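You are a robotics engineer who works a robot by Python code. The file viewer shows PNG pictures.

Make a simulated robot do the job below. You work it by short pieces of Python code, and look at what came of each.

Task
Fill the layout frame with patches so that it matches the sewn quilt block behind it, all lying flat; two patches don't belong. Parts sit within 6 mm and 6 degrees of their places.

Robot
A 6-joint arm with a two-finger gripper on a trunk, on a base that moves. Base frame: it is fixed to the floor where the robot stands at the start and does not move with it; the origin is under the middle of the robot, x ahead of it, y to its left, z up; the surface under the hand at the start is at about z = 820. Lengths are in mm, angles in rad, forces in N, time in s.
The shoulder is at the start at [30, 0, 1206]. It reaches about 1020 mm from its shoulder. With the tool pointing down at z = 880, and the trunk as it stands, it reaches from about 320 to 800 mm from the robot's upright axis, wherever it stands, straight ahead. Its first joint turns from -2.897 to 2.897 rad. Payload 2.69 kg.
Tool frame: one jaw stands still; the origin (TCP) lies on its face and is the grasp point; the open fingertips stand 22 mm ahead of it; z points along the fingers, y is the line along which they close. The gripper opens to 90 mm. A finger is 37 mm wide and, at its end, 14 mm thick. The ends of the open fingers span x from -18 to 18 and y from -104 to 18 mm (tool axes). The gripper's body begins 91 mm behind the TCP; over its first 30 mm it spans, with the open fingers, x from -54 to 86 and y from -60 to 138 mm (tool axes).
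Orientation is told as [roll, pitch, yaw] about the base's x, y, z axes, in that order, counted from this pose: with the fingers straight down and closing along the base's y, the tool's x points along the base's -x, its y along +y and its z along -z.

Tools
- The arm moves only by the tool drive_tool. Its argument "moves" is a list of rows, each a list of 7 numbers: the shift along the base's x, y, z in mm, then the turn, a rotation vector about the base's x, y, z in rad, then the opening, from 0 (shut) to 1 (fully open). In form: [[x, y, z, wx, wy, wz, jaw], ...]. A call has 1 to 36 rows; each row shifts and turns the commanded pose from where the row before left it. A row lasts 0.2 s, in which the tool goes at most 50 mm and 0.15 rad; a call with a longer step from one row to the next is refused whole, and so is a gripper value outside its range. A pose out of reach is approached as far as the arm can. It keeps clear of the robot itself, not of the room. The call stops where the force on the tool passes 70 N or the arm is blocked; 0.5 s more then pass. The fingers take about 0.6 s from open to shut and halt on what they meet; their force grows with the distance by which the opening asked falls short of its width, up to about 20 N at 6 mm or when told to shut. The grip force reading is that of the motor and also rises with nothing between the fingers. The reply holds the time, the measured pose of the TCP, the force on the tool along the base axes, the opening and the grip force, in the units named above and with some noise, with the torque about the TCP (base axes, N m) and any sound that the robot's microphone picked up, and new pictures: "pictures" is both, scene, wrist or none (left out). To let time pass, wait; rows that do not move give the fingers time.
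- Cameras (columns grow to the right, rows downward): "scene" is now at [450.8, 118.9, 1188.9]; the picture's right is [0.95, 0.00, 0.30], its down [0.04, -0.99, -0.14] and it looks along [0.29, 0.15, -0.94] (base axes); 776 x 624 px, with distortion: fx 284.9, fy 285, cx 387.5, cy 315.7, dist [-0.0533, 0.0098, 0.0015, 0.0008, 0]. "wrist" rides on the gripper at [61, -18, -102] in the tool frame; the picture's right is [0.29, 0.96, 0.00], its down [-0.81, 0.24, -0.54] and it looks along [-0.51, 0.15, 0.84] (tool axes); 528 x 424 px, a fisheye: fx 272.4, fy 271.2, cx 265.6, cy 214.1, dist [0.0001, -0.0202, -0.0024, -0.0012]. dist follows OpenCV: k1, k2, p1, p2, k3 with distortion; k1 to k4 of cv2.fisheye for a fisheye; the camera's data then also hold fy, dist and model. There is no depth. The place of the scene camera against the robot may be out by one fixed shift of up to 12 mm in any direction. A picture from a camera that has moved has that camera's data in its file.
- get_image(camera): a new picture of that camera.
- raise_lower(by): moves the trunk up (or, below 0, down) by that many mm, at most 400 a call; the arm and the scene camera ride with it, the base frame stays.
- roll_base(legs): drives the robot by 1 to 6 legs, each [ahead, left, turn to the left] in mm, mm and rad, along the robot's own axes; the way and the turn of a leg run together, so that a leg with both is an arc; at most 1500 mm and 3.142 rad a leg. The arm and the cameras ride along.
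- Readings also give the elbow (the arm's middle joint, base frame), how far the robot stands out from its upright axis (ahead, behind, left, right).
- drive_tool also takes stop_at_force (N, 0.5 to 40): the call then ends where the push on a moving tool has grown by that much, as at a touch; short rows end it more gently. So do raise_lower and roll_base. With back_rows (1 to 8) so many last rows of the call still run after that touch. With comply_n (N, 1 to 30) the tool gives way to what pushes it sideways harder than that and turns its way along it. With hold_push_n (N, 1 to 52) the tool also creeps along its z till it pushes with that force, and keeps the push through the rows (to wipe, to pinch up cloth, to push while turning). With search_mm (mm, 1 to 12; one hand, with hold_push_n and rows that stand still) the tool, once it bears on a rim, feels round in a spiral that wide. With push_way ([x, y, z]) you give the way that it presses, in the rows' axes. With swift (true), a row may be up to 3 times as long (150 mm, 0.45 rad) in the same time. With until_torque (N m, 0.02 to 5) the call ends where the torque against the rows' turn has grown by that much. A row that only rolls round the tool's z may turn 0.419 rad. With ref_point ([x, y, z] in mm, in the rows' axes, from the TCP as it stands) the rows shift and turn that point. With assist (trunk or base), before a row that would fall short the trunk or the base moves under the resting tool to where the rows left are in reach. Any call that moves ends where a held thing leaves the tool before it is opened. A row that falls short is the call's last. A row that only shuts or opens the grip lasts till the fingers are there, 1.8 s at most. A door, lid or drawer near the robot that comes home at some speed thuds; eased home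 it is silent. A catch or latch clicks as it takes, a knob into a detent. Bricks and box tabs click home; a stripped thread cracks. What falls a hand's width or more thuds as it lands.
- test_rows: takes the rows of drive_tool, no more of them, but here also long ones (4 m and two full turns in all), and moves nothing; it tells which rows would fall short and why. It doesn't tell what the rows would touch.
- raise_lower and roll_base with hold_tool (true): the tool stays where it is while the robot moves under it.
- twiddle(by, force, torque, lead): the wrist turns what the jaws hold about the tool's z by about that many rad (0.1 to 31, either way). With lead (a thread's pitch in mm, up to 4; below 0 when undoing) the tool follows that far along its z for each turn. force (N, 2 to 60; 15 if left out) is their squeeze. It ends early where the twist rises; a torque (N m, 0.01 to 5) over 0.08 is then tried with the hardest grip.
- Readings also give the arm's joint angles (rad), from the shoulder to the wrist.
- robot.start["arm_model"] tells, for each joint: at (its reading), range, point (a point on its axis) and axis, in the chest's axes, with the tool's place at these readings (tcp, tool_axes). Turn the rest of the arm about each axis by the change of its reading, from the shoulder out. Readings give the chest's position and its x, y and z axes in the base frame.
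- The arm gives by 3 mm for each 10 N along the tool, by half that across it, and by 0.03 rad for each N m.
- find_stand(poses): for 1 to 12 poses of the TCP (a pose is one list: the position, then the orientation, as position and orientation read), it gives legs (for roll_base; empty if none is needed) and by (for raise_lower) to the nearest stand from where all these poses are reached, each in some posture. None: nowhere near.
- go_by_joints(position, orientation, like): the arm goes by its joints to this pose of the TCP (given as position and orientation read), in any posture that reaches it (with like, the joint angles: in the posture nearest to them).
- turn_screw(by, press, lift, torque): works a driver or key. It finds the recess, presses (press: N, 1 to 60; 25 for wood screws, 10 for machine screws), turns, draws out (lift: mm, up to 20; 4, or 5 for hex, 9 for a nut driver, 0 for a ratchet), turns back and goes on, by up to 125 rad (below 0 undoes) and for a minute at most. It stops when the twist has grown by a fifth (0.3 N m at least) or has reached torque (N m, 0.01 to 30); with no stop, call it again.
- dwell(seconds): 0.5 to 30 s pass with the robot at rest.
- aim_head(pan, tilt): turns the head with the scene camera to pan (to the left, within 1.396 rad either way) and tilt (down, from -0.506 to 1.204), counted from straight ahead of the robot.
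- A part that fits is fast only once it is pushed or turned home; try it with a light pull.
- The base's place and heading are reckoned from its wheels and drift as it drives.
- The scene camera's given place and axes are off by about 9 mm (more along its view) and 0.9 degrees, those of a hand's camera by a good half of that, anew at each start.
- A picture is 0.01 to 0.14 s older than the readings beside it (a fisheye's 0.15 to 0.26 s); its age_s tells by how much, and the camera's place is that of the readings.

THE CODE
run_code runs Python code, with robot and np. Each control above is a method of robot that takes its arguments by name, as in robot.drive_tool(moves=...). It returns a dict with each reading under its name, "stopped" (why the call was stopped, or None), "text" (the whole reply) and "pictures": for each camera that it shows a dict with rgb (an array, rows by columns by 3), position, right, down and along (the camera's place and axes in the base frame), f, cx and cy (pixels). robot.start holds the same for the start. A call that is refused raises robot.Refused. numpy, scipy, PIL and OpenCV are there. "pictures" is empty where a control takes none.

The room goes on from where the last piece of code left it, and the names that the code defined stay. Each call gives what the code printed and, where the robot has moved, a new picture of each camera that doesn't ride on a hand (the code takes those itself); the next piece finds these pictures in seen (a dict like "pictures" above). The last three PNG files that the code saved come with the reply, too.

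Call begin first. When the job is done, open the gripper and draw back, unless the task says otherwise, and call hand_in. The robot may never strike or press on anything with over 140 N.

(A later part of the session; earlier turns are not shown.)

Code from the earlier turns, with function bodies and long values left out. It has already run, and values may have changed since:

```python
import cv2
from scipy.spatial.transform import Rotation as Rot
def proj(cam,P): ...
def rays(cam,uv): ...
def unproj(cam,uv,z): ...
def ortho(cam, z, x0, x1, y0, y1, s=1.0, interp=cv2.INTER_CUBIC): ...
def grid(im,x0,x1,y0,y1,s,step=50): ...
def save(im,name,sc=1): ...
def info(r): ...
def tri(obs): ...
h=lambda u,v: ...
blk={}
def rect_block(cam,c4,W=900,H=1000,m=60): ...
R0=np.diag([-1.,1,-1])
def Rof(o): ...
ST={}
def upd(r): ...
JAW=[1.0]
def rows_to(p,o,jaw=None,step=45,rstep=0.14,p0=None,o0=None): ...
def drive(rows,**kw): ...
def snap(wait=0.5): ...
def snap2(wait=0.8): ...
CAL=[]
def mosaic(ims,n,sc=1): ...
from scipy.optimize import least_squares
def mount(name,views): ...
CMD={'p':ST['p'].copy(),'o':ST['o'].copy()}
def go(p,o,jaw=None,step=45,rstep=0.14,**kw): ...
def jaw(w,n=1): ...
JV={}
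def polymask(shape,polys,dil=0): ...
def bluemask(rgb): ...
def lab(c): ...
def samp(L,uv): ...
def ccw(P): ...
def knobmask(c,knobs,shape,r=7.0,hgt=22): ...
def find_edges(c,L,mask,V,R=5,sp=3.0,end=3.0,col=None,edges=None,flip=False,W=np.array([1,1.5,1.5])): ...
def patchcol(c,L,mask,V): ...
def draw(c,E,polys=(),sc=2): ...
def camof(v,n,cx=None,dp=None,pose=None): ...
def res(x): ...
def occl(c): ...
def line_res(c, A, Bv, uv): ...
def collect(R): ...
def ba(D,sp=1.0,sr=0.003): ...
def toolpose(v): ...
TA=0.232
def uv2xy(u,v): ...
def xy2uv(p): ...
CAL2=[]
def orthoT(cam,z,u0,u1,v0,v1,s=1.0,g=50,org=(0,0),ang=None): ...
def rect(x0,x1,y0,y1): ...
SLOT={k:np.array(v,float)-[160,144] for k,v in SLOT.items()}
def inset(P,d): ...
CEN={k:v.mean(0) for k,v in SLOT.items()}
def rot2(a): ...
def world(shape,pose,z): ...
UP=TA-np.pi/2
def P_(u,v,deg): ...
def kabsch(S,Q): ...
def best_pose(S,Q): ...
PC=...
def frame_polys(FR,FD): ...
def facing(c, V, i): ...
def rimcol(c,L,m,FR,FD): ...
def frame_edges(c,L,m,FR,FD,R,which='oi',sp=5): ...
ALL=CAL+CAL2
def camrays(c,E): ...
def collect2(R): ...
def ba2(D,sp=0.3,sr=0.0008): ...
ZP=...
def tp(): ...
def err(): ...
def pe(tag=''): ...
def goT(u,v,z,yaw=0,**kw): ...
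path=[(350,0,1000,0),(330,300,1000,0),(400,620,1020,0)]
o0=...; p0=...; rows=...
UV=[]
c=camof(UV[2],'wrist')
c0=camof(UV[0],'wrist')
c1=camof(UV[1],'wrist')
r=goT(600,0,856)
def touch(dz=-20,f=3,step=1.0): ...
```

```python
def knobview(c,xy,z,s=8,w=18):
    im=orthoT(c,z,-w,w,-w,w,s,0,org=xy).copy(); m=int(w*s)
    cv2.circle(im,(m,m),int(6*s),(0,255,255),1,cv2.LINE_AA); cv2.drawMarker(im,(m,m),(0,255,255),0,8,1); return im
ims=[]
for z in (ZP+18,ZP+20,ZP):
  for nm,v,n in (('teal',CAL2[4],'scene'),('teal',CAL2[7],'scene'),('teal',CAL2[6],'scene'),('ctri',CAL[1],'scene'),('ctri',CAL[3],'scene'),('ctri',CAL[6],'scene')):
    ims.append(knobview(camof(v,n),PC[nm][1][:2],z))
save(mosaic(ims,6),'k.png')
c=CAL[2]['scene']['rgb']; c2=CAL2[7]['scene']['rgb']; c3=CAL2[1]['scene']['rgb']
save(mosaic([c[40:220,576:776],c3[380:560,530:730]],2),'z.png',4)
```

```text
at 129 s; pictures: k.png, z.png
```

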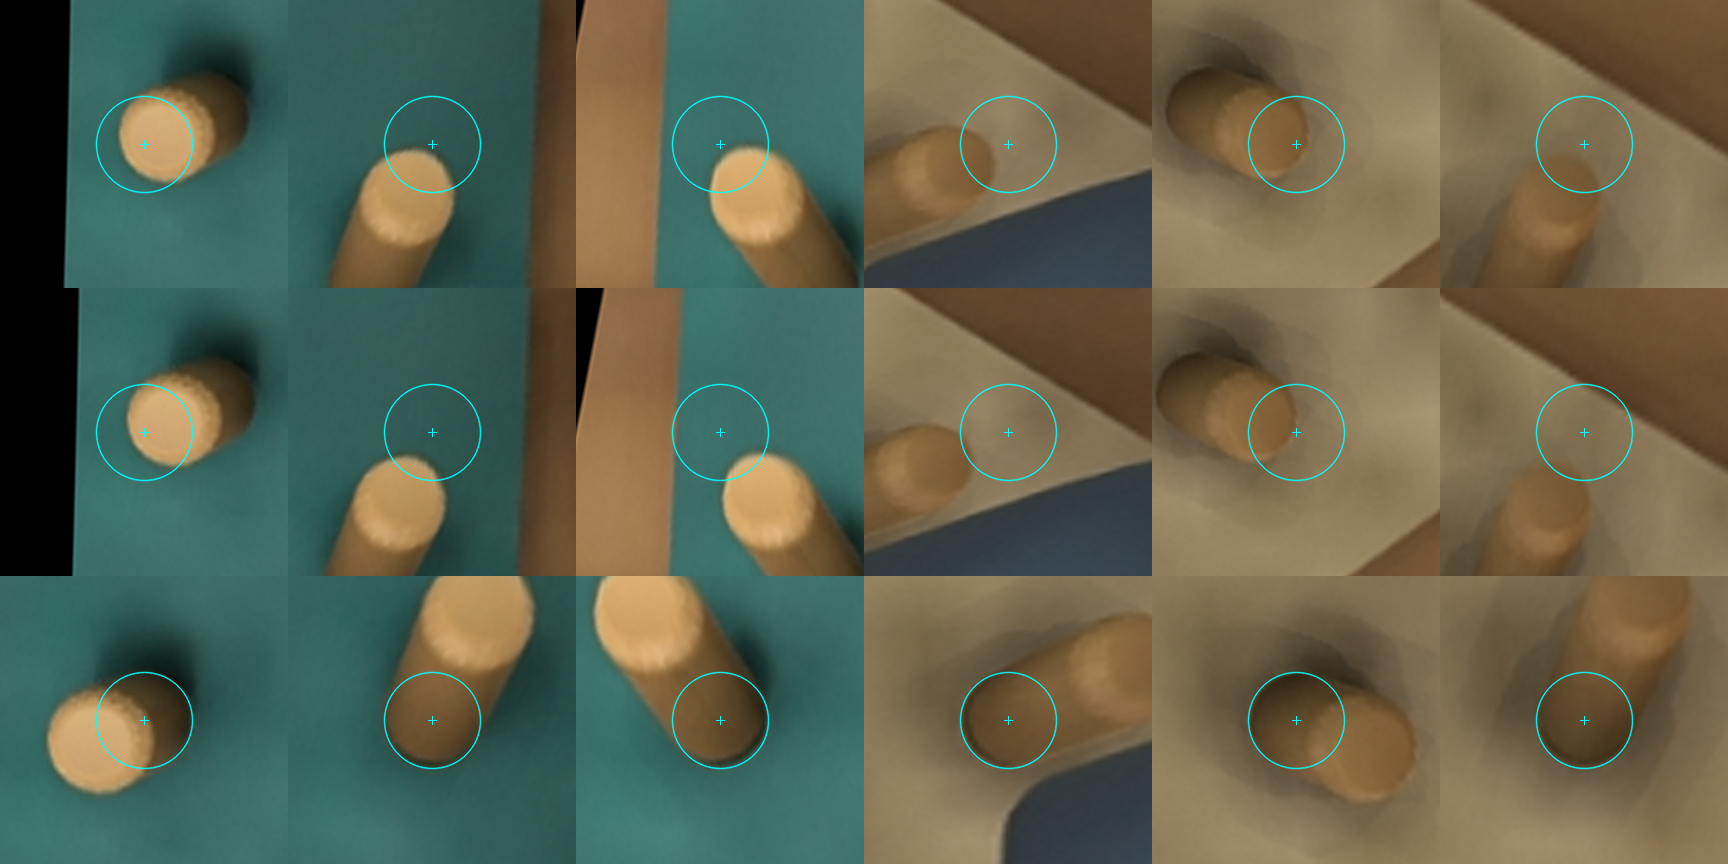

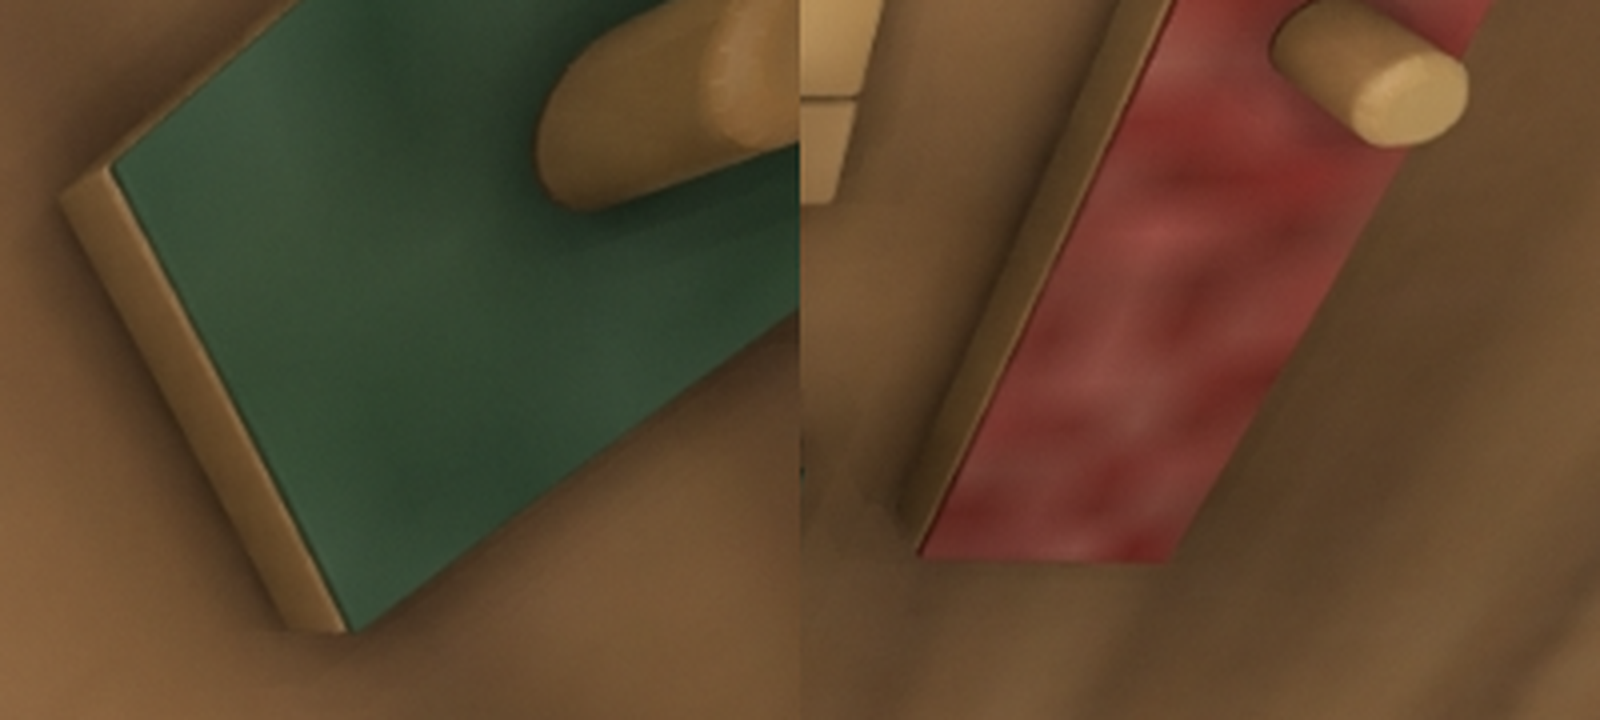

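```python
SHP={k:inset(v-CEN[k],0.32) for k,v in SLOT.items()}
ZT=ZP; ZF=ZP+3.2; TIP=23.9
ZS={n:ZT for n in PC}
def cams(v):
    out=[]
    for n in ('wrist','scene'):
        c=camof(v,n); c['L']=lab(c); c['m']=occl(c); out.append(c)
    return out
def verts6(S,x):
    R=Rot.from_rotvec([x[4],x[5],0]).as_matrix()@Rot.from_rotvec([0,0,x[2]]).as_matrix()
    return np.c_[S,np.zeros(len(S))]@R.T+[x[0],x[1],x[3]]
def rob(r,c=0.5): return np.sign(r)*np.sqrt(np.log1p((r/c)**2))*c
def fit_patch(cs,S,x0,sig=(5,5,0.1,0.3,0.002,0.002),Rs=(10,5,3),knobs=(),extra=None,sp=2.5,ret=False):
    x0=np.array(x0,float); x=x0.copy(); sig=np.array(sig); EE=[]
    for R in Rs:
        V=verts6(S,x); D=[]; EE=[]
        for ci,c in enumerate(cs):
            m=c['m']|knobmask(c,[[x[0],x[1],x[3]]]+list(knobs),c['m'].shape,r=6.3,hgt=13.5)
            if extra is not None: m=m|extra[ci]
            col=patchcol(c,c['L'],m,V); E=[]
            if col is not None: E=[e for e in find_edges(c,c['L'],m,V,R=R,col=col,sp=sp,end=2.0) if e[5]>0.5]
            EE.append(E)
            if E: D.append((c,np.array([e[0] for e in E]),rays(c,np.array([e[2] for e in E]))))
        if not D: return None
        def raw(x):
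            V=verts6(S,x); r=[]
            for c,i,d in D:
                nr=np.cross(V[i]-c['position'],V[(i+1)%len(S)]-c['position']); nr/=np.linalg.norm(nr,axis=1,keepdims=True); r.append((d*nr).sum(1)*c['f'])
            return np.concatenate(r)
        cc=max(0.5,R/5)
        f=least_squares(lambda x:np.r_[rob(raw(x),cc)/0.8,(x-x0)/sig],x,x_scale=np.array([1,1,.02,1,.02,.02])); x=f.x
    r=raw(x); sd=np.sqrt(np.diag(np.linalg.inv(f.jac.T@f.jac)))
    cnt=np.bincount(np.concatenate([i for c,i,d in D])[np.abs(r)<0.8],minlength=len(S))
    return dict(x=x,sd=sd,med=np.median(np.abs(r)),inl=np.mean(np.abs(r)<0.8),cnt=cnt,E=EE)
def fs(f): return 'None' if f is None else 'uv %s ang %.2f z %.2f tilt %s sd %s med %.2f inl %.2f cnt %s'%(xy2uv(f['x']).round(2),np.degrees(f['x'][2]-UP),f['x'][3],np.degrees(f['x'][4:]).round(2),(f['sd']*[1,1,57,1,57,57]).round(2),f['med'],f['inl'],f['cnt'])
def locate(nm,cs,Rs=(12,6,3),sig=(5,5,0.1,0.3,0.002,0.002),show=True):
    t,p=PC[nm]; f=fit_patch(cs,SHP[t],np.r_[p,ZS[nm],0,0],sig=sig,Rs=Rs,knobs=[np.r_[q[:2],ZS[k]] for k,(tt,q) in PC.items() if k!=nm and np.linalg.norm(q[:2]-p[:2])<120])
    if show: print(nm,fs(f),'moved',None if f is None else np.linalg.norm(f['x'][:2]-p[:2]).round(2))
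    if f is not None and f['inl']>0.6: PC[nm][1]=f['x'][:3].copy()
    return f
def pose_now():
    upd(robot.dwell(seconds=0.5)); return tp()
def eul(R): return Rot.from_matrix(R@R0).as_euler('xyz')
def rel(d,w=(0,0,0),jw=None,n=1,**kw):
    j=JAW[0] if jw is None else jw/90.
    n=max(n,int(np.ceil(np.linalg.norm(d)/45)),int(np.ceil(np.linalg.norm(w)/0.14)))
    r=drive([list(map(float,list(np.array(d)/n)+list(np.array(w)/n)+[j]))]*n,**kw)
    if r['stopped']: CMD['p']=ST['p'].copy(); CMD['o']=ST['o'].copy()
    else:
        CMD['p']=CMD['p']+d; y0=CMD['o'][2]+w[2]; o=eul(Rot.from_rotvec(w).as_matrix()@Rof(CMD['o'])); o[2]+=2*np.pi*np.round((y0-o[2])/2/np.pi); CMD['o']=o
    return r
def rows_to(p,o,jaw=None,step=45,rstep=0.14,p0=None,o0=None):
    p0=CMD['p'] if p0 is None else np.array(p0,float); o0=CMD['o'] if o0 is None else np.array(o0,float)
    j=JAW[0] if jaw is None else jaw; d=np.array(p,float)-p0; o=np.array(o,float)
    n=int(max(1,np.ceil(np.linalg.norm(d)/step),np.ceil(np.abs(o-o0).sum()/rstep))); rows=[]
    for i in range(n):
        w=Rot.from_matrix(Rof(o0+(o-o0)*(i+1)/n)@Rof(o0+(o-o0)*i/n).T).as_rotvec(); rows.append(list(map(float,list(d/n)+list(w)+[j])))
    return rows
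def servo(p,R,tol=0.5,rtol=0.004,it=4,ztol=None,verbose=False):
    # bring the measured tool pose to p,R
    for k in range(it+1):
        q,Q=pose_now(); e=p-q; w=Rot.from_matrix(R@Q.T).as_rotvec()
        if verbose: print('  servo',e.round(2),(w*1000).round(1))
        if (np.linalg.norm(e[:2])<tol and abs(e[2])<(ztol or 2*tol) and np.linalg.norm(w)<rtol) or k==it: break
        r=rel(e,w)
        if r['stopped']: break
    return e,w
def grasp_pose(nm,yaw,h,clear=0.0):
    R=Rof((0,0,yaw)); return np.r_[PC[nm][1][:2],ZS[nm]+TIP+h]+R[:,1]*(5.9+clear),R
yaw=TA+(PC['blueA'][1][2]-UP-np.pi/2)
p,R=grasp_pose('blueA',yaw,35,3)
go(np.r_[p[:2],905],yaw,jaw=26/90); go(p,yaw)
v=snap2(); cs=cams(v); f=locate('blueA',cs)
V=verts6(SHP['sky1'],f['x'])
save(draw(cs[0],f['E'][0],[V]),'w.png')
```

```text
blueA uv [484.32 310.95] ang 98.19 z 825.92 tilt [-0.01  0.  ] sd [0.07 0.07 0.12 0.1  0.11 0.1 ] med 0.11 inl 1.00 cnt [22 32 51 36] moved 0.14
at 133 s; pictures: scene, w.png
```

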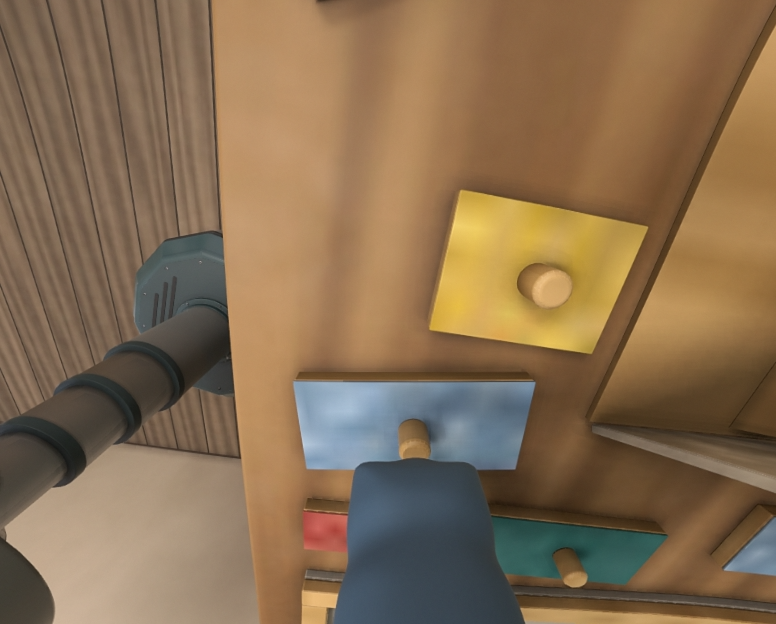

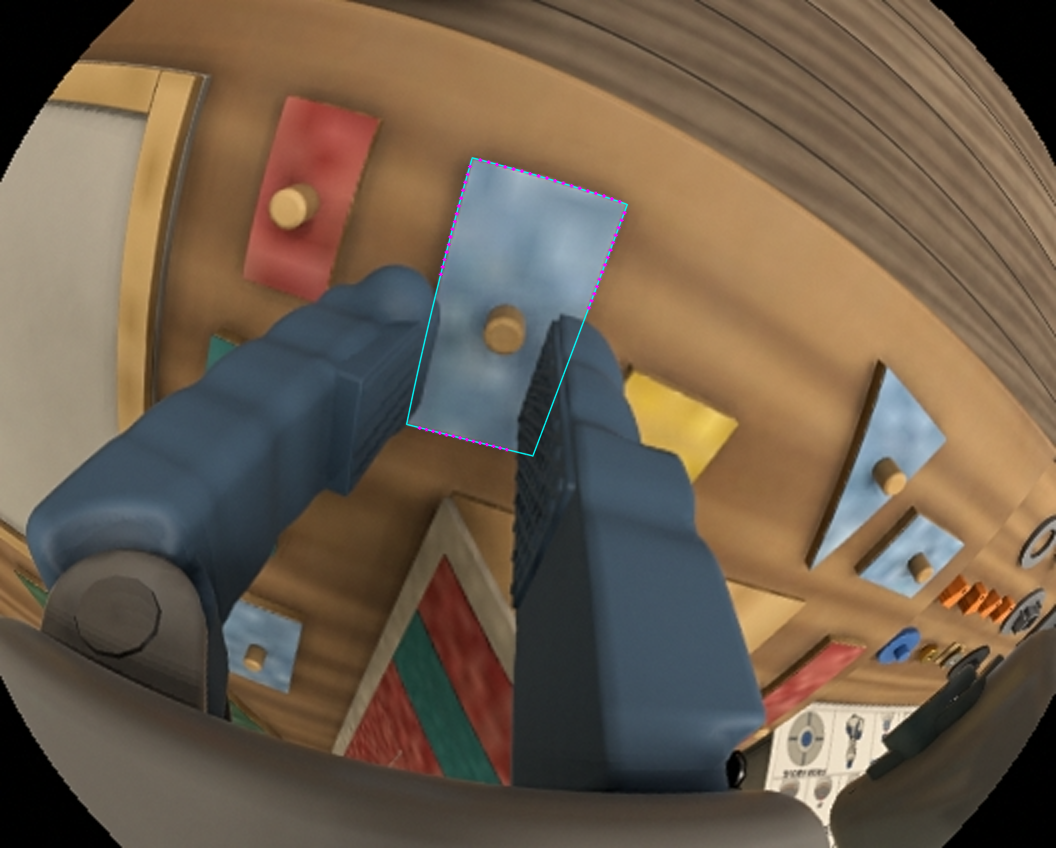

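```python
p,R=grasp_pose('blueA',yaw,18,2.5); q,Q=pose_now(); rel(p-q,Rot.from_matrix(R@Q.T).as_rotvec()); servo(p,R,0.7,verbose=True)
p,R=grasp_pose('blueA',yaw,2.8,2.0); q,Q=pose_now(); r=rel(p-q,n=3,stop_at_force=4); info(r); servo(p,R,0.7,ztol=0.7,verbose=True)
v0=snap2()
r=jaw(0,1); info(r); v1=snap2(); info(ST['r'])
cs=cams(v1); f=locate('blueA',cs,sig=(5,5,0.1,2,0.05,0.05))
p,R=toolpose(v1); print(R.T@(np.r_[f['x'][:2],f['x'][3]]-p))
save(mosaic([v0['wrist']['rgb'][60:300,130:400],v1['wrist']['rgb'][60:300,130:400]],2),'w.png',3)
```

```text
servo [-0.92 -0.72 -0.52] [ 1.8 -1.7  2.1]
  servo [ 0.78 -0.02 -0.42] [ 1.9 -1.8  2. ]
  servo [-0.65 -0.67  0.83] [-0.4  5.4 -6.8]
  servo [-0.11  0.13 -0.62] [0.8 4.2 1.8]
  servo [-1.04 -0.06  0.38] [-3.1 -8.1  1.8]
stopped None; time 140.5; position [394.8, 421.8, 853.2]; orientation [0.006, 0.006, 0.376]; ft_force [0.4, 0.1, -0.3]; grip_width 25.5; grasp_force 0.0; 
  servo [ 1.15 -0.33 -0.52] [-3.2 -8.1  1.8]
  servo [-0.24 -0.05  0.5 ] [2.8 2.2 1.8]
stopped None; time 143.6; position [398.3, 420.9, 852.3]; orientation [-0.003, 0.0, 0.375]; ft_force [0.7, 0.6, -0.7]; grip_width 0.0; grasp_force 15.7; 
stopped None; time 144.4; position [398.3, 420.9, 852.3]; orientation [-0.003, 0.0, 0.375]; ft_force [-0.2, 0.5, 0.5]; grip_width 0.0; grasp_force 15.7; 
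blueA uv [484.16 312.03] ang 98.24 z 825.98 tilt [-0.12 -0.03] sd [0.08 0.09 0.15 0.07 0.18 0.13] med 0.14 inl 0.96 cnt [22 21 28 36] moved 1.09
[ 0.4288386  -6.21051829 26.6155212 ]
at 144 s; pictures: scene, w.png
```

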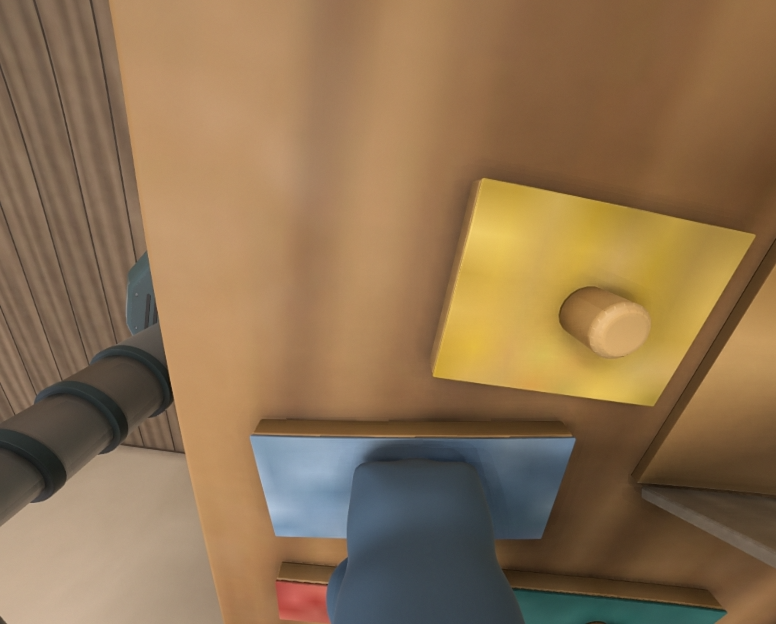

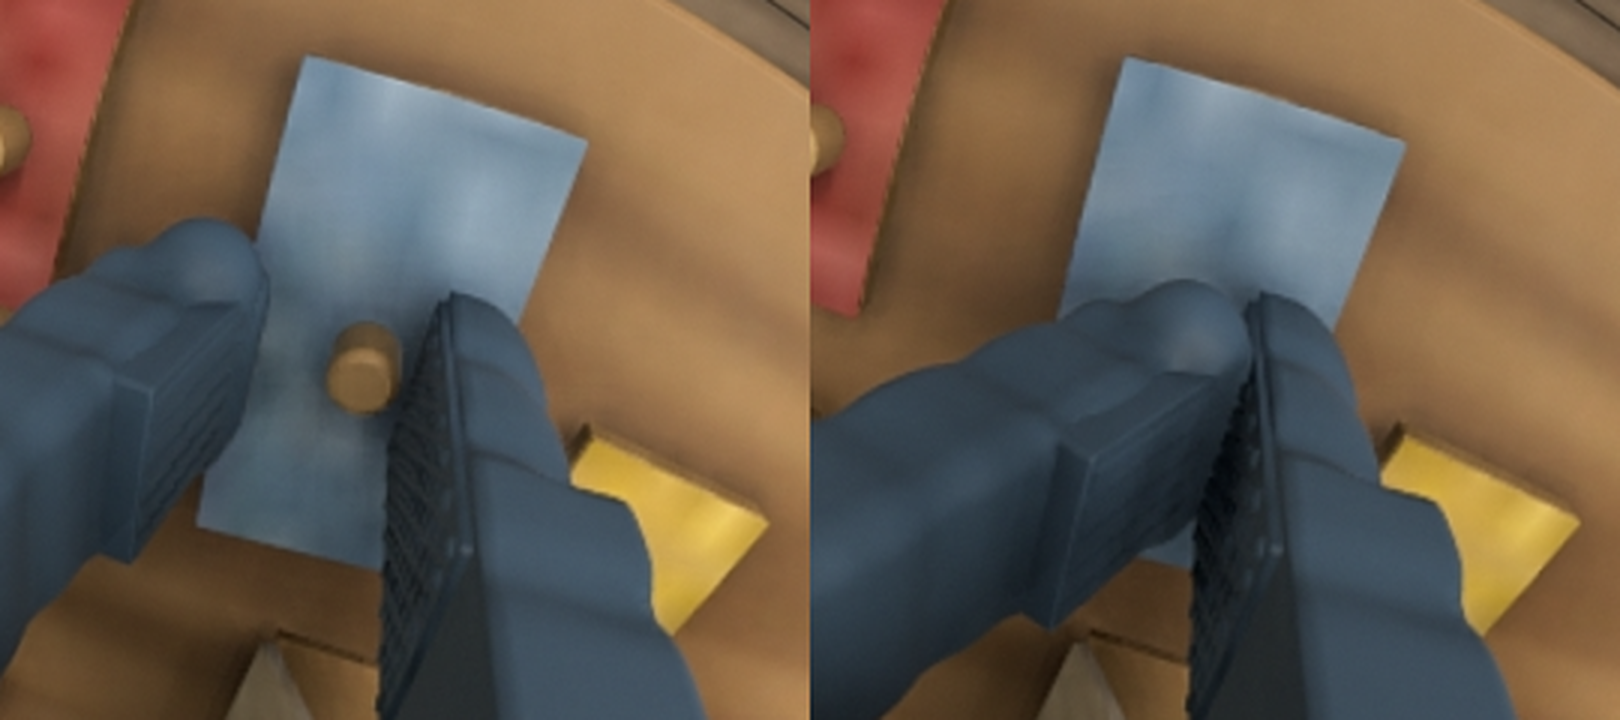

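```python
jaw(26,1); rel((0,0,40)); info(ST['r'])
ct=camof(v1,'wrist',pose=(np.zeros(3),np.eye(3)))
def onx(uv,x):
    d=rays(ct,np.array(uv,float)); t=(x-ct['position'][0])/d[:,0]; return (ct['position']+d*t[:,None])[:,1:].round(1)
pts={'pivot':(58.7,306.7),'pad32':(255/1.5,280/1.5),'pad26':(269/1.5,285/1.5),'pad12':(302/1.5,296/1.5),'pad0':(277/3+130,458/3+60),'pad90':(110/1.5,258/1.5),
 'tip90':(107/1.5,177/1.5),'tip32':(283/1.5,195/1.5),'tip26':(302/1.5,199/1.5),'tip12':(345/1.5,213/1.5),'tip0':(390/3+130,281/3+60),'fixtip':(421/1.5,237/1.5),'fixpadtop':(429/1.5,366/1.5)}
for x in (10,14,18,22):
    print(x,{k:tuple(onx([p],x)[0].tolist()) for k,p in pts.items()})
def sideview(c,x,s=5):
    Y,Z=np.meshgrid(np.arange(-120,50,1/s),np.arange(-100,50,1/s)); uv=proj(ct,np.stack([np.full_like(Y,x),Y,Z],-1)).astype(np.float32)
    im=cv2.remap(c['rgb'],uv[...,0],uv[...,1],cv2.INTER_CUBIC)
    for y in range(-120,50,10):
        for z in range(-100,50,10): cv2.drawMarker(im,(int((y+120)*s),int((z+100)*s)),(255,255,0) if (y==0 or z==0) else (255,255,255),0,5,1)
    return im
save(mosaic([sideview(JV[90]['wrist'],14),sideview(JV[32]['wrist'],14),sideview(JV[12]['wrist'],14),sideview(v1['wrist'],14)],2),'g.png')
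```

```text
stopped None; time 146.1; position [397.4, 422.9, 890.5]; orientation [-0.006, 0.003, 0.374]; ft_force [0.5, 0.0, 0.8]; grip_width 26.2; grasp_force 0.1; 
10 {'pivot': (-48.5, -79.8), 'pad32': (-39.1, -20.5), 'pad26': (-35.3, -21.2), 'pad12': (-26.7, -22.3), 'pad0': (-18.0, -28.5), 'pad90': (-77.6, -27.5), 'tip90': (-121.4, 27.6), 'tip32': (-50.1, 47.5), 'tip26': (-42.4, 48.2), 'tip12': (-24.3, 44.5), 'tip0': (-6.3, 38.6), 'fixtip': (6.0, 41.3), 'fixpadtop': (4.0, -37.2)}
14 {'pivot': (-46.1, -81.8), 'pad32': (-37.4, -27.2), 'pad26': (-33.9, -27.8), 'pad12': (-26.0, -28.8), 'pad0': (-18.1, -34.6), 'pad90': (-72.9, -33.7), 'tip90': (-113.2, 17.1), 'tip32': (-47.6, 35.5), 'tip26': (-40.5, 36.1), 'tip12': (-23.9, 32.7), 'tip0': (-7.2, 27.3), 'fixtip': (4.1, 29.7), 'fixpadtop': (2.3, -42.5)}
18 {'pivot': (-43.7, -83.8), 'pad32': (-35.8, -33.9), 'pad26': (-32.5, -34.4), 'pad12': (-25.3, -35.4), 'pad0': (-18.1, -40.6), 'pad90': (-68.2, -39.8), 'tip90': (-105.1, 6.6), 'tip32': (-45.0, 23.4), 'tip26': (-38.6, 24.0), 'tip12': (-23.4, 20.9), 'tip0': (-8.2, 15.9), 'fixtip': (2.2, 18.2), 'fixpadtop': (0.5, -47.9)}
22 {'pivot': (-41.3, -85.8), 'pad32': (-34.1, -40.6), 'pad26': (-31.2, -41.0), 'pad12': (-24.7, -41.9), 'pad0': (-18.1, -46.6), 'pad90': (-63.5, -45.9), 'tip90': (-96.9, -3.8), 'tip32': (-42.5, 11.4), 'tip26': (-36.6, 11.9), 'tip12': (-22.9, 9.1), 'tip0': (-9.1, 4.6), 'fixtip': (0.3, 6.6), 'fixpadtop': (-1.2, -53.2)}
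at 146 s; pictures: scene, g.png
```

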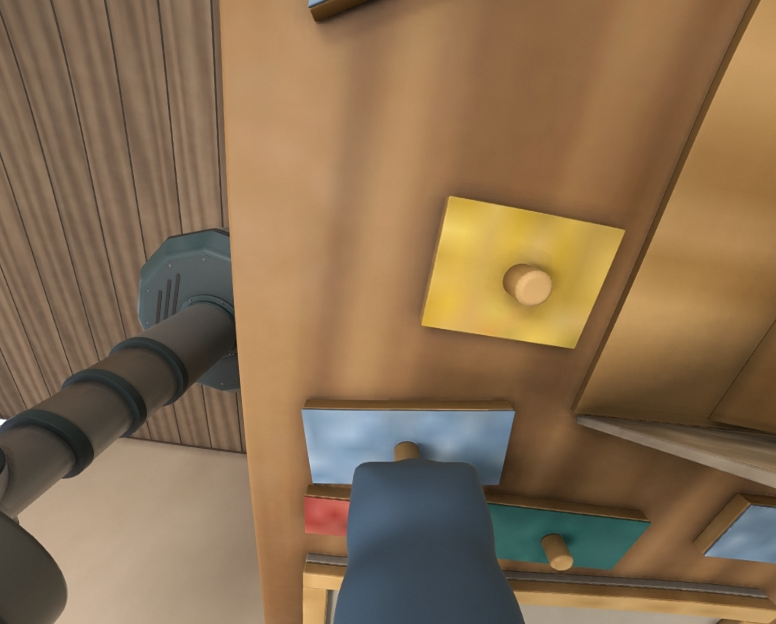

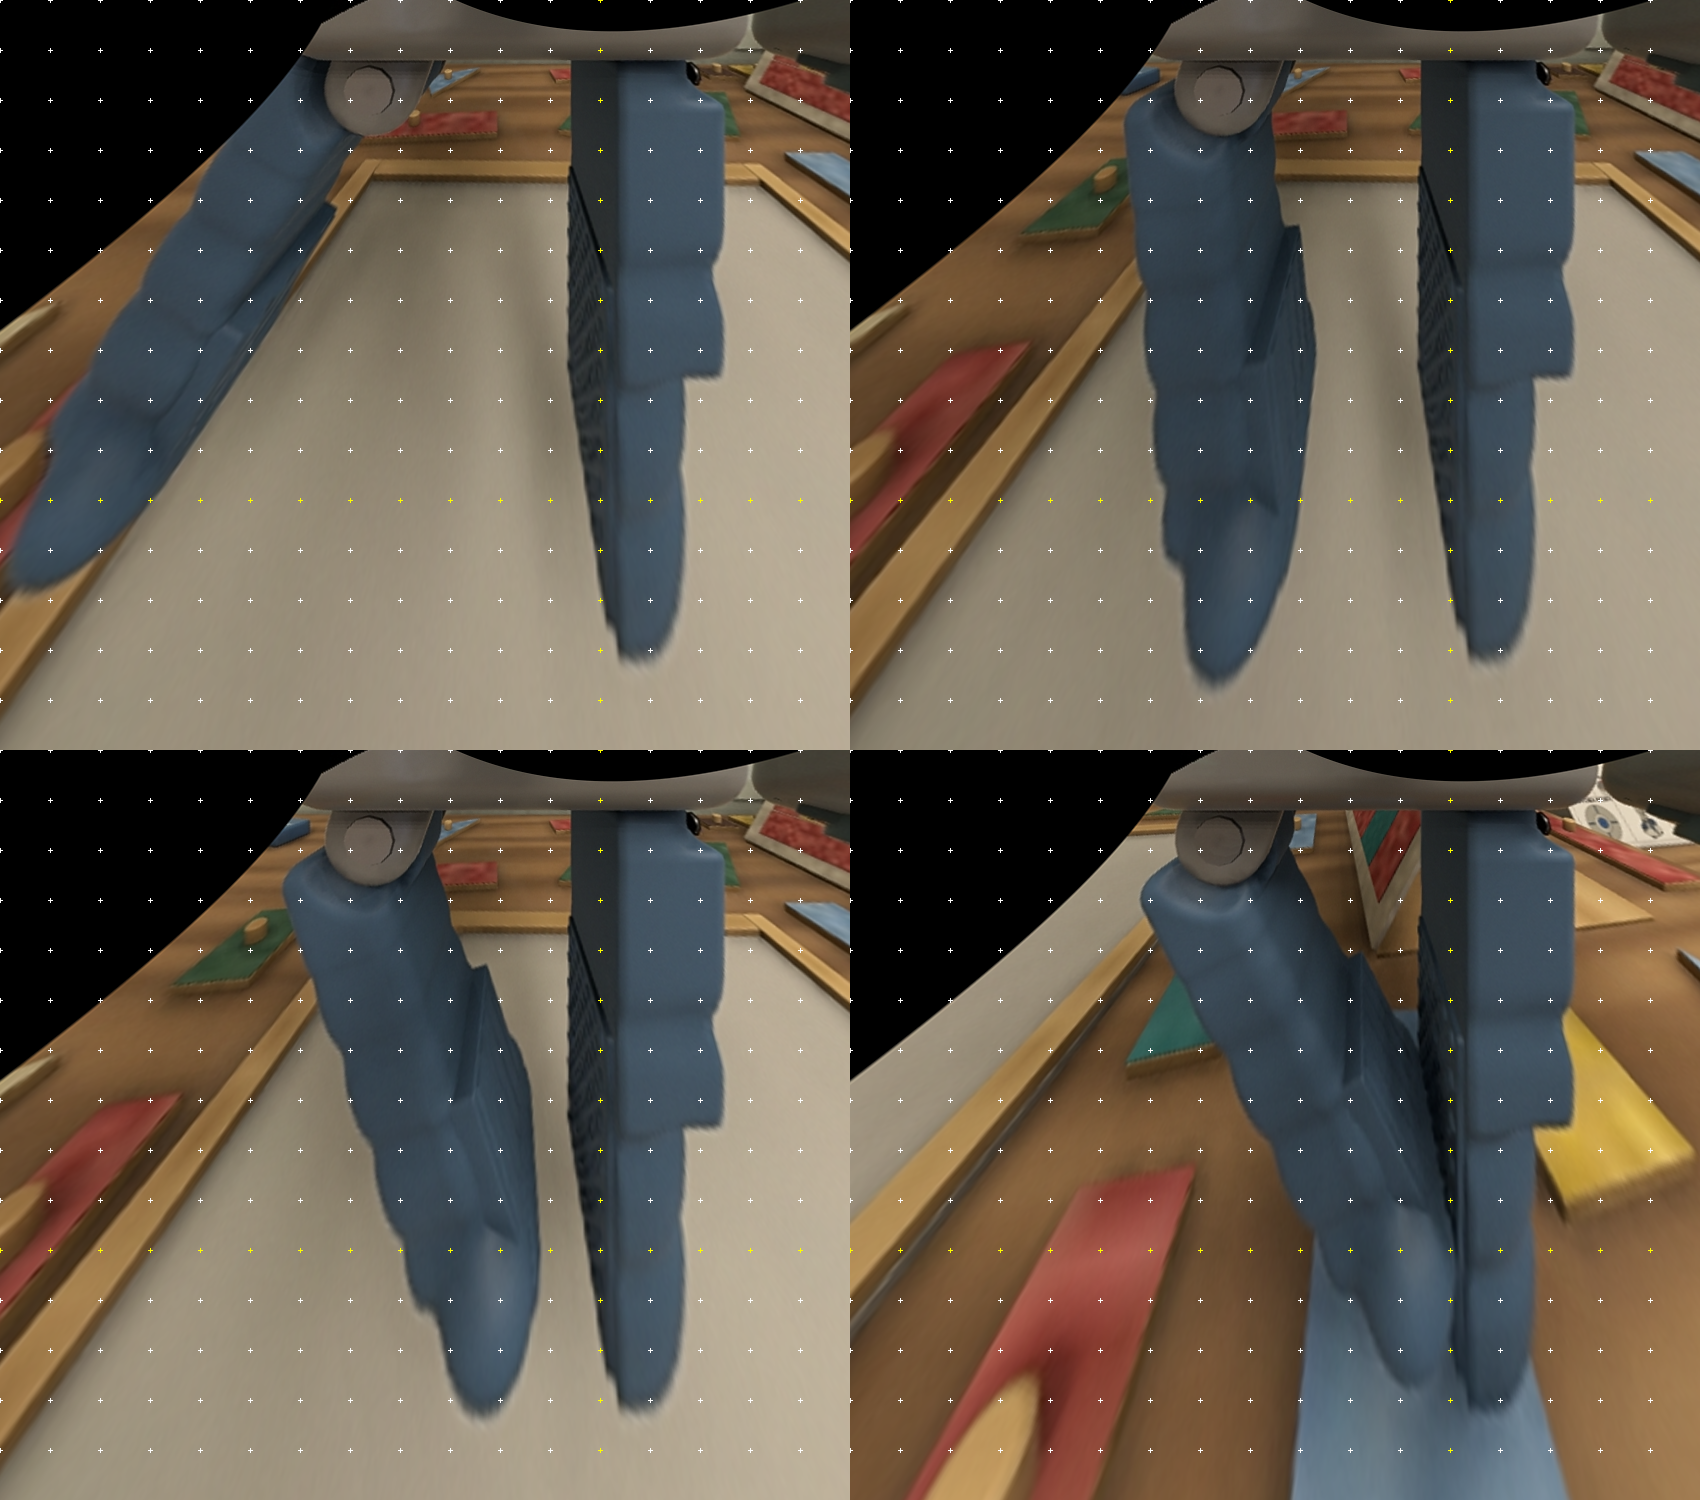

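```python
save(mosaic([orthoT(camof(UV[0],'scene'),820,370,460,-60,100,5,10),orthoT(camof(CAL2[5],'scene'),820,370,460,20,180,5,10)],1),'o.png')
```

```text
at 146 s; pictures: o.png
```

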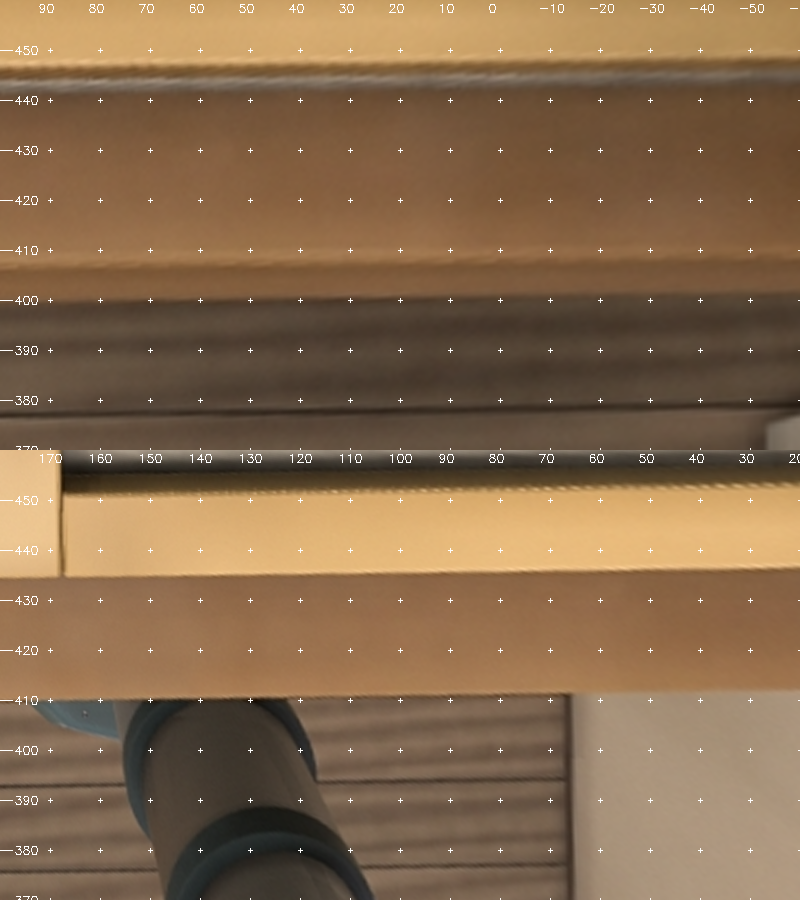

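```python
goT(430,200,900,0.14); goT(420,60,900,np.pi/2); goT(402,60,856,np.pi/2)
for w in (12,22,5):
    jaw(w,1); goT(402,60,852,np.pi/2); p=touch(-30); print(w,xy2uv(p),ST['r']['ft_torque']); goT(402,60,856,np.pi/2)
goT(402,60,880,np.pi/2); jaw(12,1)
goT(426,60,880,0); goT(421,60,852,0); p=touch(-15); print('fixed',xy2uv(p)); goT(421,60,890,0)
```

```text
STOPPED stopped in row 20: the force on the tool changed by as much as was asked; the commanded pose now lies on the row's line, as far along as the tool got
touch [376.18 149.6  833.67] [-0.16, 0.58, 0.95] [375.9, 149.7, 832.6]
12 [400.50122566  59.095275  ] [0.01, 0.03, 0.07]
STOPPED stopped in row 11: the force on the tool changed by as much as was asked; the commanded pose now lies on the row's line, as far along as the tool got
touch [377.89 150.55 843.55] [0.06, 0.22, 0.04] [376.7, 151.1, 843.1]
22 [402.3801196  59.6275062] [0.01, -0.03, -0.01]
STOPPED stopped in row 23: the force on the tool changed by as much as was asked; the commanded pose now lies on the row's line, as far along as the tool got
touch [378.56 150.7  831.38] [0.02, 1.03, 1.16] [379.2, 150.0, 831.7]
5 [403.06440107  59.62612802] [0.02, -0.02, 0.02]
STOPPED stopped in row 12: the force on the tool changed by as much as was asked; the commanded pose now lies on the row's line, as far along as the tool got
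touch [393.78 156.1  842.08] [0.84, 0.63, 0.49] [393.8, 156.1, 841.2]
fixed [419.1209087   61.38036375]
at 181 s; pictures: scene
```

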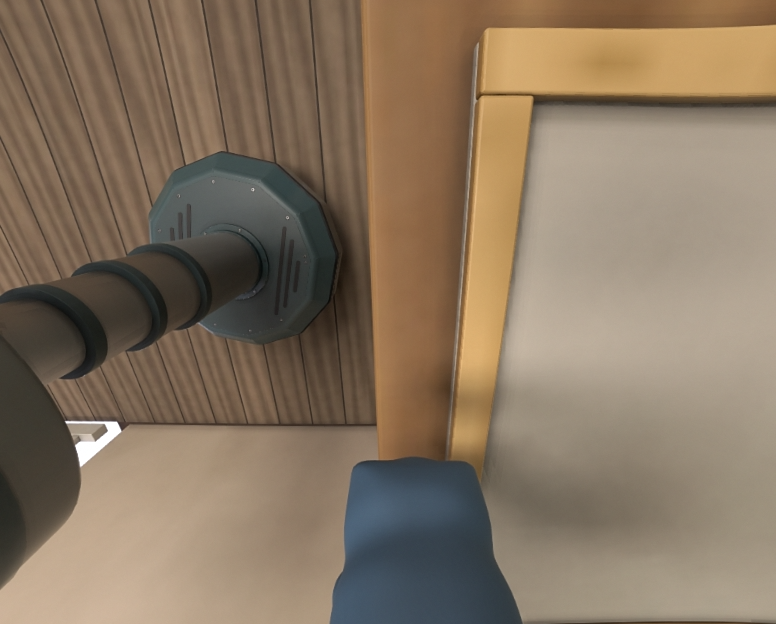

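```python
TIP=22.6
def goto_meas(p,R,**kw):
    q,Q=pose_now(); return rel(p-q,Rot.from_matrix(R@Q.T).as_rotvec(),**kw)
def touch(dz=-8,f=2.5,step=0.7,verbose=True):
    n=int(abs(dz)/step); r=upd(robot.drive_tool(moves=[[0,0,np.sign(dz)*step,0,0,0,JAW[0]]]*n,stop_at_force=f)); st=r['stopped']
    if st: CMD['p']=ST['p'].copy(); CMD['o']=ST['o'].copy()+[0,0,2*np.pi*np.round((CMD['o'][2]-ST['o'][2])/2/np.pi)]
    else: CMD['p']=CMD['p']+[0,0,np.sign(dz)*step*n]
    r2=upd(robot.dwell(seconds=0.5)); p,R=tp()
    if verbose: print('touch',bool(st),xy2uv(p).round(2),p[2].round(2),r2.get('mean force'))
    return p,st
jaw(24,1)
p,R=grasp_pose('blueA',yaw,35,2.5); go(np.r_[p[:2],895],yaw); go(p,yaw)
cs=cams(snap2()); f=locate('blueA',cs)
p,R=grasp_pose('blueA',yaw,18,2.5); goto_meas(p,R); servo(p,R,1.0,0.008,it=2)
p,R=grasp_pose('blueA',yaw,4,1.5); goto_meas(p,R,n=2,stop_at_force=4); print(servo(p,R,0.7,0.008,it=2))
touch(-8)
r=jaw(0,1); info(r); v1=snap2(); info(ST['r'])
cs=cams(v1); f=locate('blueA',cs,sig=(5,5,0.1,2,0.05,0.05))
p,R=toolpose(v1); print(R.T@(np.r_[f['x'][:2],f['x'][3]]-p))
save(v1['wrist']['rgb'][60:300,130:400],'w.png',3)
```

```text
blueA uv [483.19 321.12] ang 98.69 z 825.86 tilt [ 0.   -0.01] sd [0.32 0.32 1.38 0.25 0.11 0.11] med 0.14 inl 0.95 cnt [4 7 0 8] moved 9.15
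STOPPED stopped in row 2: the force on the tool changed by as much as was asked; the commanded pose now lies on the row's line, as far along as the tool got
(array([-0.53250875, -0.28582999, -3.68727419]), array([0.00500139, 0.00006145, 0.00118004]))
touch True [481.87 328.34] 857.15 [1.17, 0.93, 4.27]
stopped None; time 193.1; position [392.8, 429.5, 855.1]; orientation [0.007, 0.002, 0.38]; ft_force [-0.3, 0.2, -0.4]; grip_width 0.0; grasp_force 16.5; 
stopped None; time 193.9; position [392.9, 429.6, 855.2]; orientation [0.007, 0.002, 0.38]; ft_force [-0.1, -0.7, -0.6]; grip_width 0.0; grasp_force 16.3; 
blueA uv [484.41 321.4 ] ang 96.88 z 823.23 tilt [0.12 0.99] sd [2.26 4.72 5.61 0.76 2.83 2.61] med 1.13 inl 0.50 cnt [0 1 0 1] moved 1.25
[-2.25765235 -7.45235766 32.7385784 ]
at 194 s; pictures: scene, w.png
```

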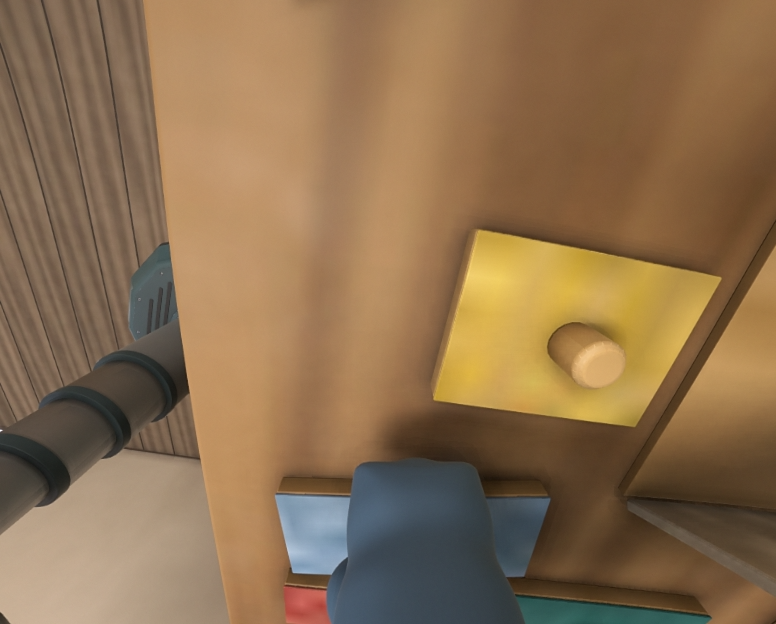

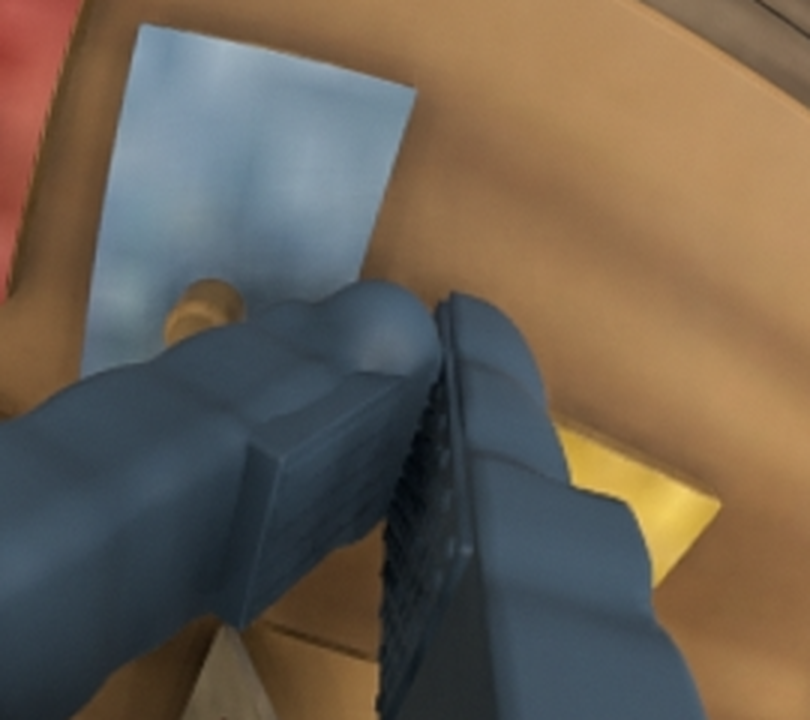

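```python
rel((0,0,35)); jaw(24,1)
# colour samples per kind
COL={}
for nm,(t,p) in PC.items():
    if nm=='blueA': continue
    cl=[]
    for v in ALL[1:]:
        for c in cams(v):
            q=patchcol(c,c['L'],c['m'],world(SHP[t],p,ZP))
            if q is not None: cl.append(q)
    print(nm,np.median(cl,0).round(1),np.std(cl,0).round(1)); COL[nm]=np.median(cl,0)
KIND={'red':COL['redL'],'blue':COL['blueB'],'cream':COL['ctri'],'brown':COL['brownR'],'teal':COL['teal'],'yellow':COL['yelL'],'green':COL['roof']}
TK={'doorL':'red','doorR':'red','sill':'red','band':'red','w1':'red','w2':'red','w3':'red','door':'teal','y1':'yellow','y2':'yellow','crect':'cream','gable':'cream','roof':'green','ch1':'brown','ch2':'brown','triL':'blue','triR':'blue','sky1':'blue','sky2':'blue','sky3':'blue'}
def coarse(cs,S,p,z,kind,rng=70,angs=np.radians(np.arange(-12,12.1,2)),s=1.0):
    rad=np.abs(S).max()*1.45+6; w=int(rng+rad)
    xs=np.arange(-w,w+1.); X,Y=np.meshgrid(p[0]+xs,p[1]+xs); P=np.stack([X,Y,np.full_like(X,z)],-1); M=np.zeros(X.shape,np.float32); k=KIND[kind]
    for c in cs:
        uv=proj(c,P).astype(np.float32); L=cv2.remap(c['L'],uv[...,0],uv[...,1],cv2.INTER_LINEAR); ok=cv2.remap((~c['m']).astype(np.uint8),uv[...,0],uv[...,1],cv2.INTER_NEAREST)>0
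        sc=(k[0]+16)/(L[...,0]+16); d=np.sqrt((L[...,1]*sc-k[1])**2+(L[...,2]*sc-k[2])**2+(0.25*(L[...,0]-k[0]))**2)
        M+=np.where(ok,np.clip((12.5-d)/3,-1,1),0).astype(np.float32)
    best=None; r=int(rad); So=inset(S,-4)
    for a in angs:
        T=np.zeros((2*r+1,2*r+1),np.float32); Rm=rot2(p[2]+a)
        cv2.fillPoly(T,[np.int32(np.round((np.clip(So@Rm.T,-r,r)+r)*16))],-1,8,4); cv2.fillPoly(T,[np.int32(np.round((S@Rm.T+r)*16))],1,8,4)
        C=cv2.matchTemplate(M,T,cv2.TM_CCORR); j=np.unravel_index(np.argmax(C),C.shape)
        if best is None or C[j]>best[0]: best=(C[j],np.array([p[0]+j[1]+r-w,p[1]+j[0]+r-w,p[2]+a]),C[j]/np.abs(T).sum())
    return best[1],best[2]
def good(f,n=30): return f is not None and f['inl']>0.7 and f['cnt'].sum()>=n and (f['cnt']>=4).sum()>=min(3,len(f['cnt'])) and f['sd'][:2].max()<0.35
def locate(nm,cs,rng=30,da=12,sig=(5,5,0.1,0.3,0.002,0.002),show=True,Rs=(6,4,3)):
    t,p=PC[nm]; p1,q=(p,0) if not rng else coarse(cs,SHP[t],p,ZS[nm],'green' if nm=='greenX' else TK[t],rng,np.radians(np.arange(-da,da+.1,1.5)))
    f=fit_patch(cs,SHP[t],np.r_[p1,ZS[nm],0,0],sig=sig,Rs=Rs,knobs=[np.r_[qq[:2],ZS[k]] for k,(tt,qq) in PC.items() if k!=nm and np.linalg.norm(qq[:2]-p[:2])<140])
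    ok=good(f)
    if show: print(nm,'OK' if ok else 'BAD','q %.2f'%q,fs(f),'moved',None if f is None else np.linalg.norm(f['x'][:2]-p[:2]).round(2))
    if ok: PC[nm][1]=f['x'][:3].copy(); return f
    return None
cs=cams(snap2()); f=locate('blueA',cs,40)
V=world(SHP['sky1'],PC['blueA'][1],ZP); save(draw(cs[0],f['E'][0] if f else [],[V]),'w.png')
```

```text
ctri [55.5  1.4 22.4] [6.4 0.4 1.5]
crect [62.5  1.8 23.6] [4.8 0.4 0.7]
brownR [25.1  7.2 10.5] [1.8 0.4 0.4]
redR [36.2 28.2 21.3] [3.3 1.9 1. ]
greenX [ 28.5 -11.5  10.5] [2.3 0.7 0.8]
teal [ 43.5 -18.3  -0.4] [4.3 1.6 0.7]
redL [44.1 32.5 23.7] [2.6 1.4 1.1]
blueB [57.5 -4.1 -8.9] [4.5 0.4 1.1]
yelL [74.3  4.3 53.1] [4.1 0.3 2.4]
long1 [38.4 30.1 22.4] [4.1 2.3 1.7]
roof [ 35.5 -14.1  11.6] [2.9 0.9 0.8]
blueA OK q 1.00 uv [487.08 292.36] ang 98.22 z 825.95 tilt [ 0.01 -0.  ] sd [0.08 0.08 0.12 0.11 0.1  0.1 ] med 0.05 inl 1.00 cnt [23  6 74 36] moved 29.02
at 196 s; pictures: scene, w.png
```

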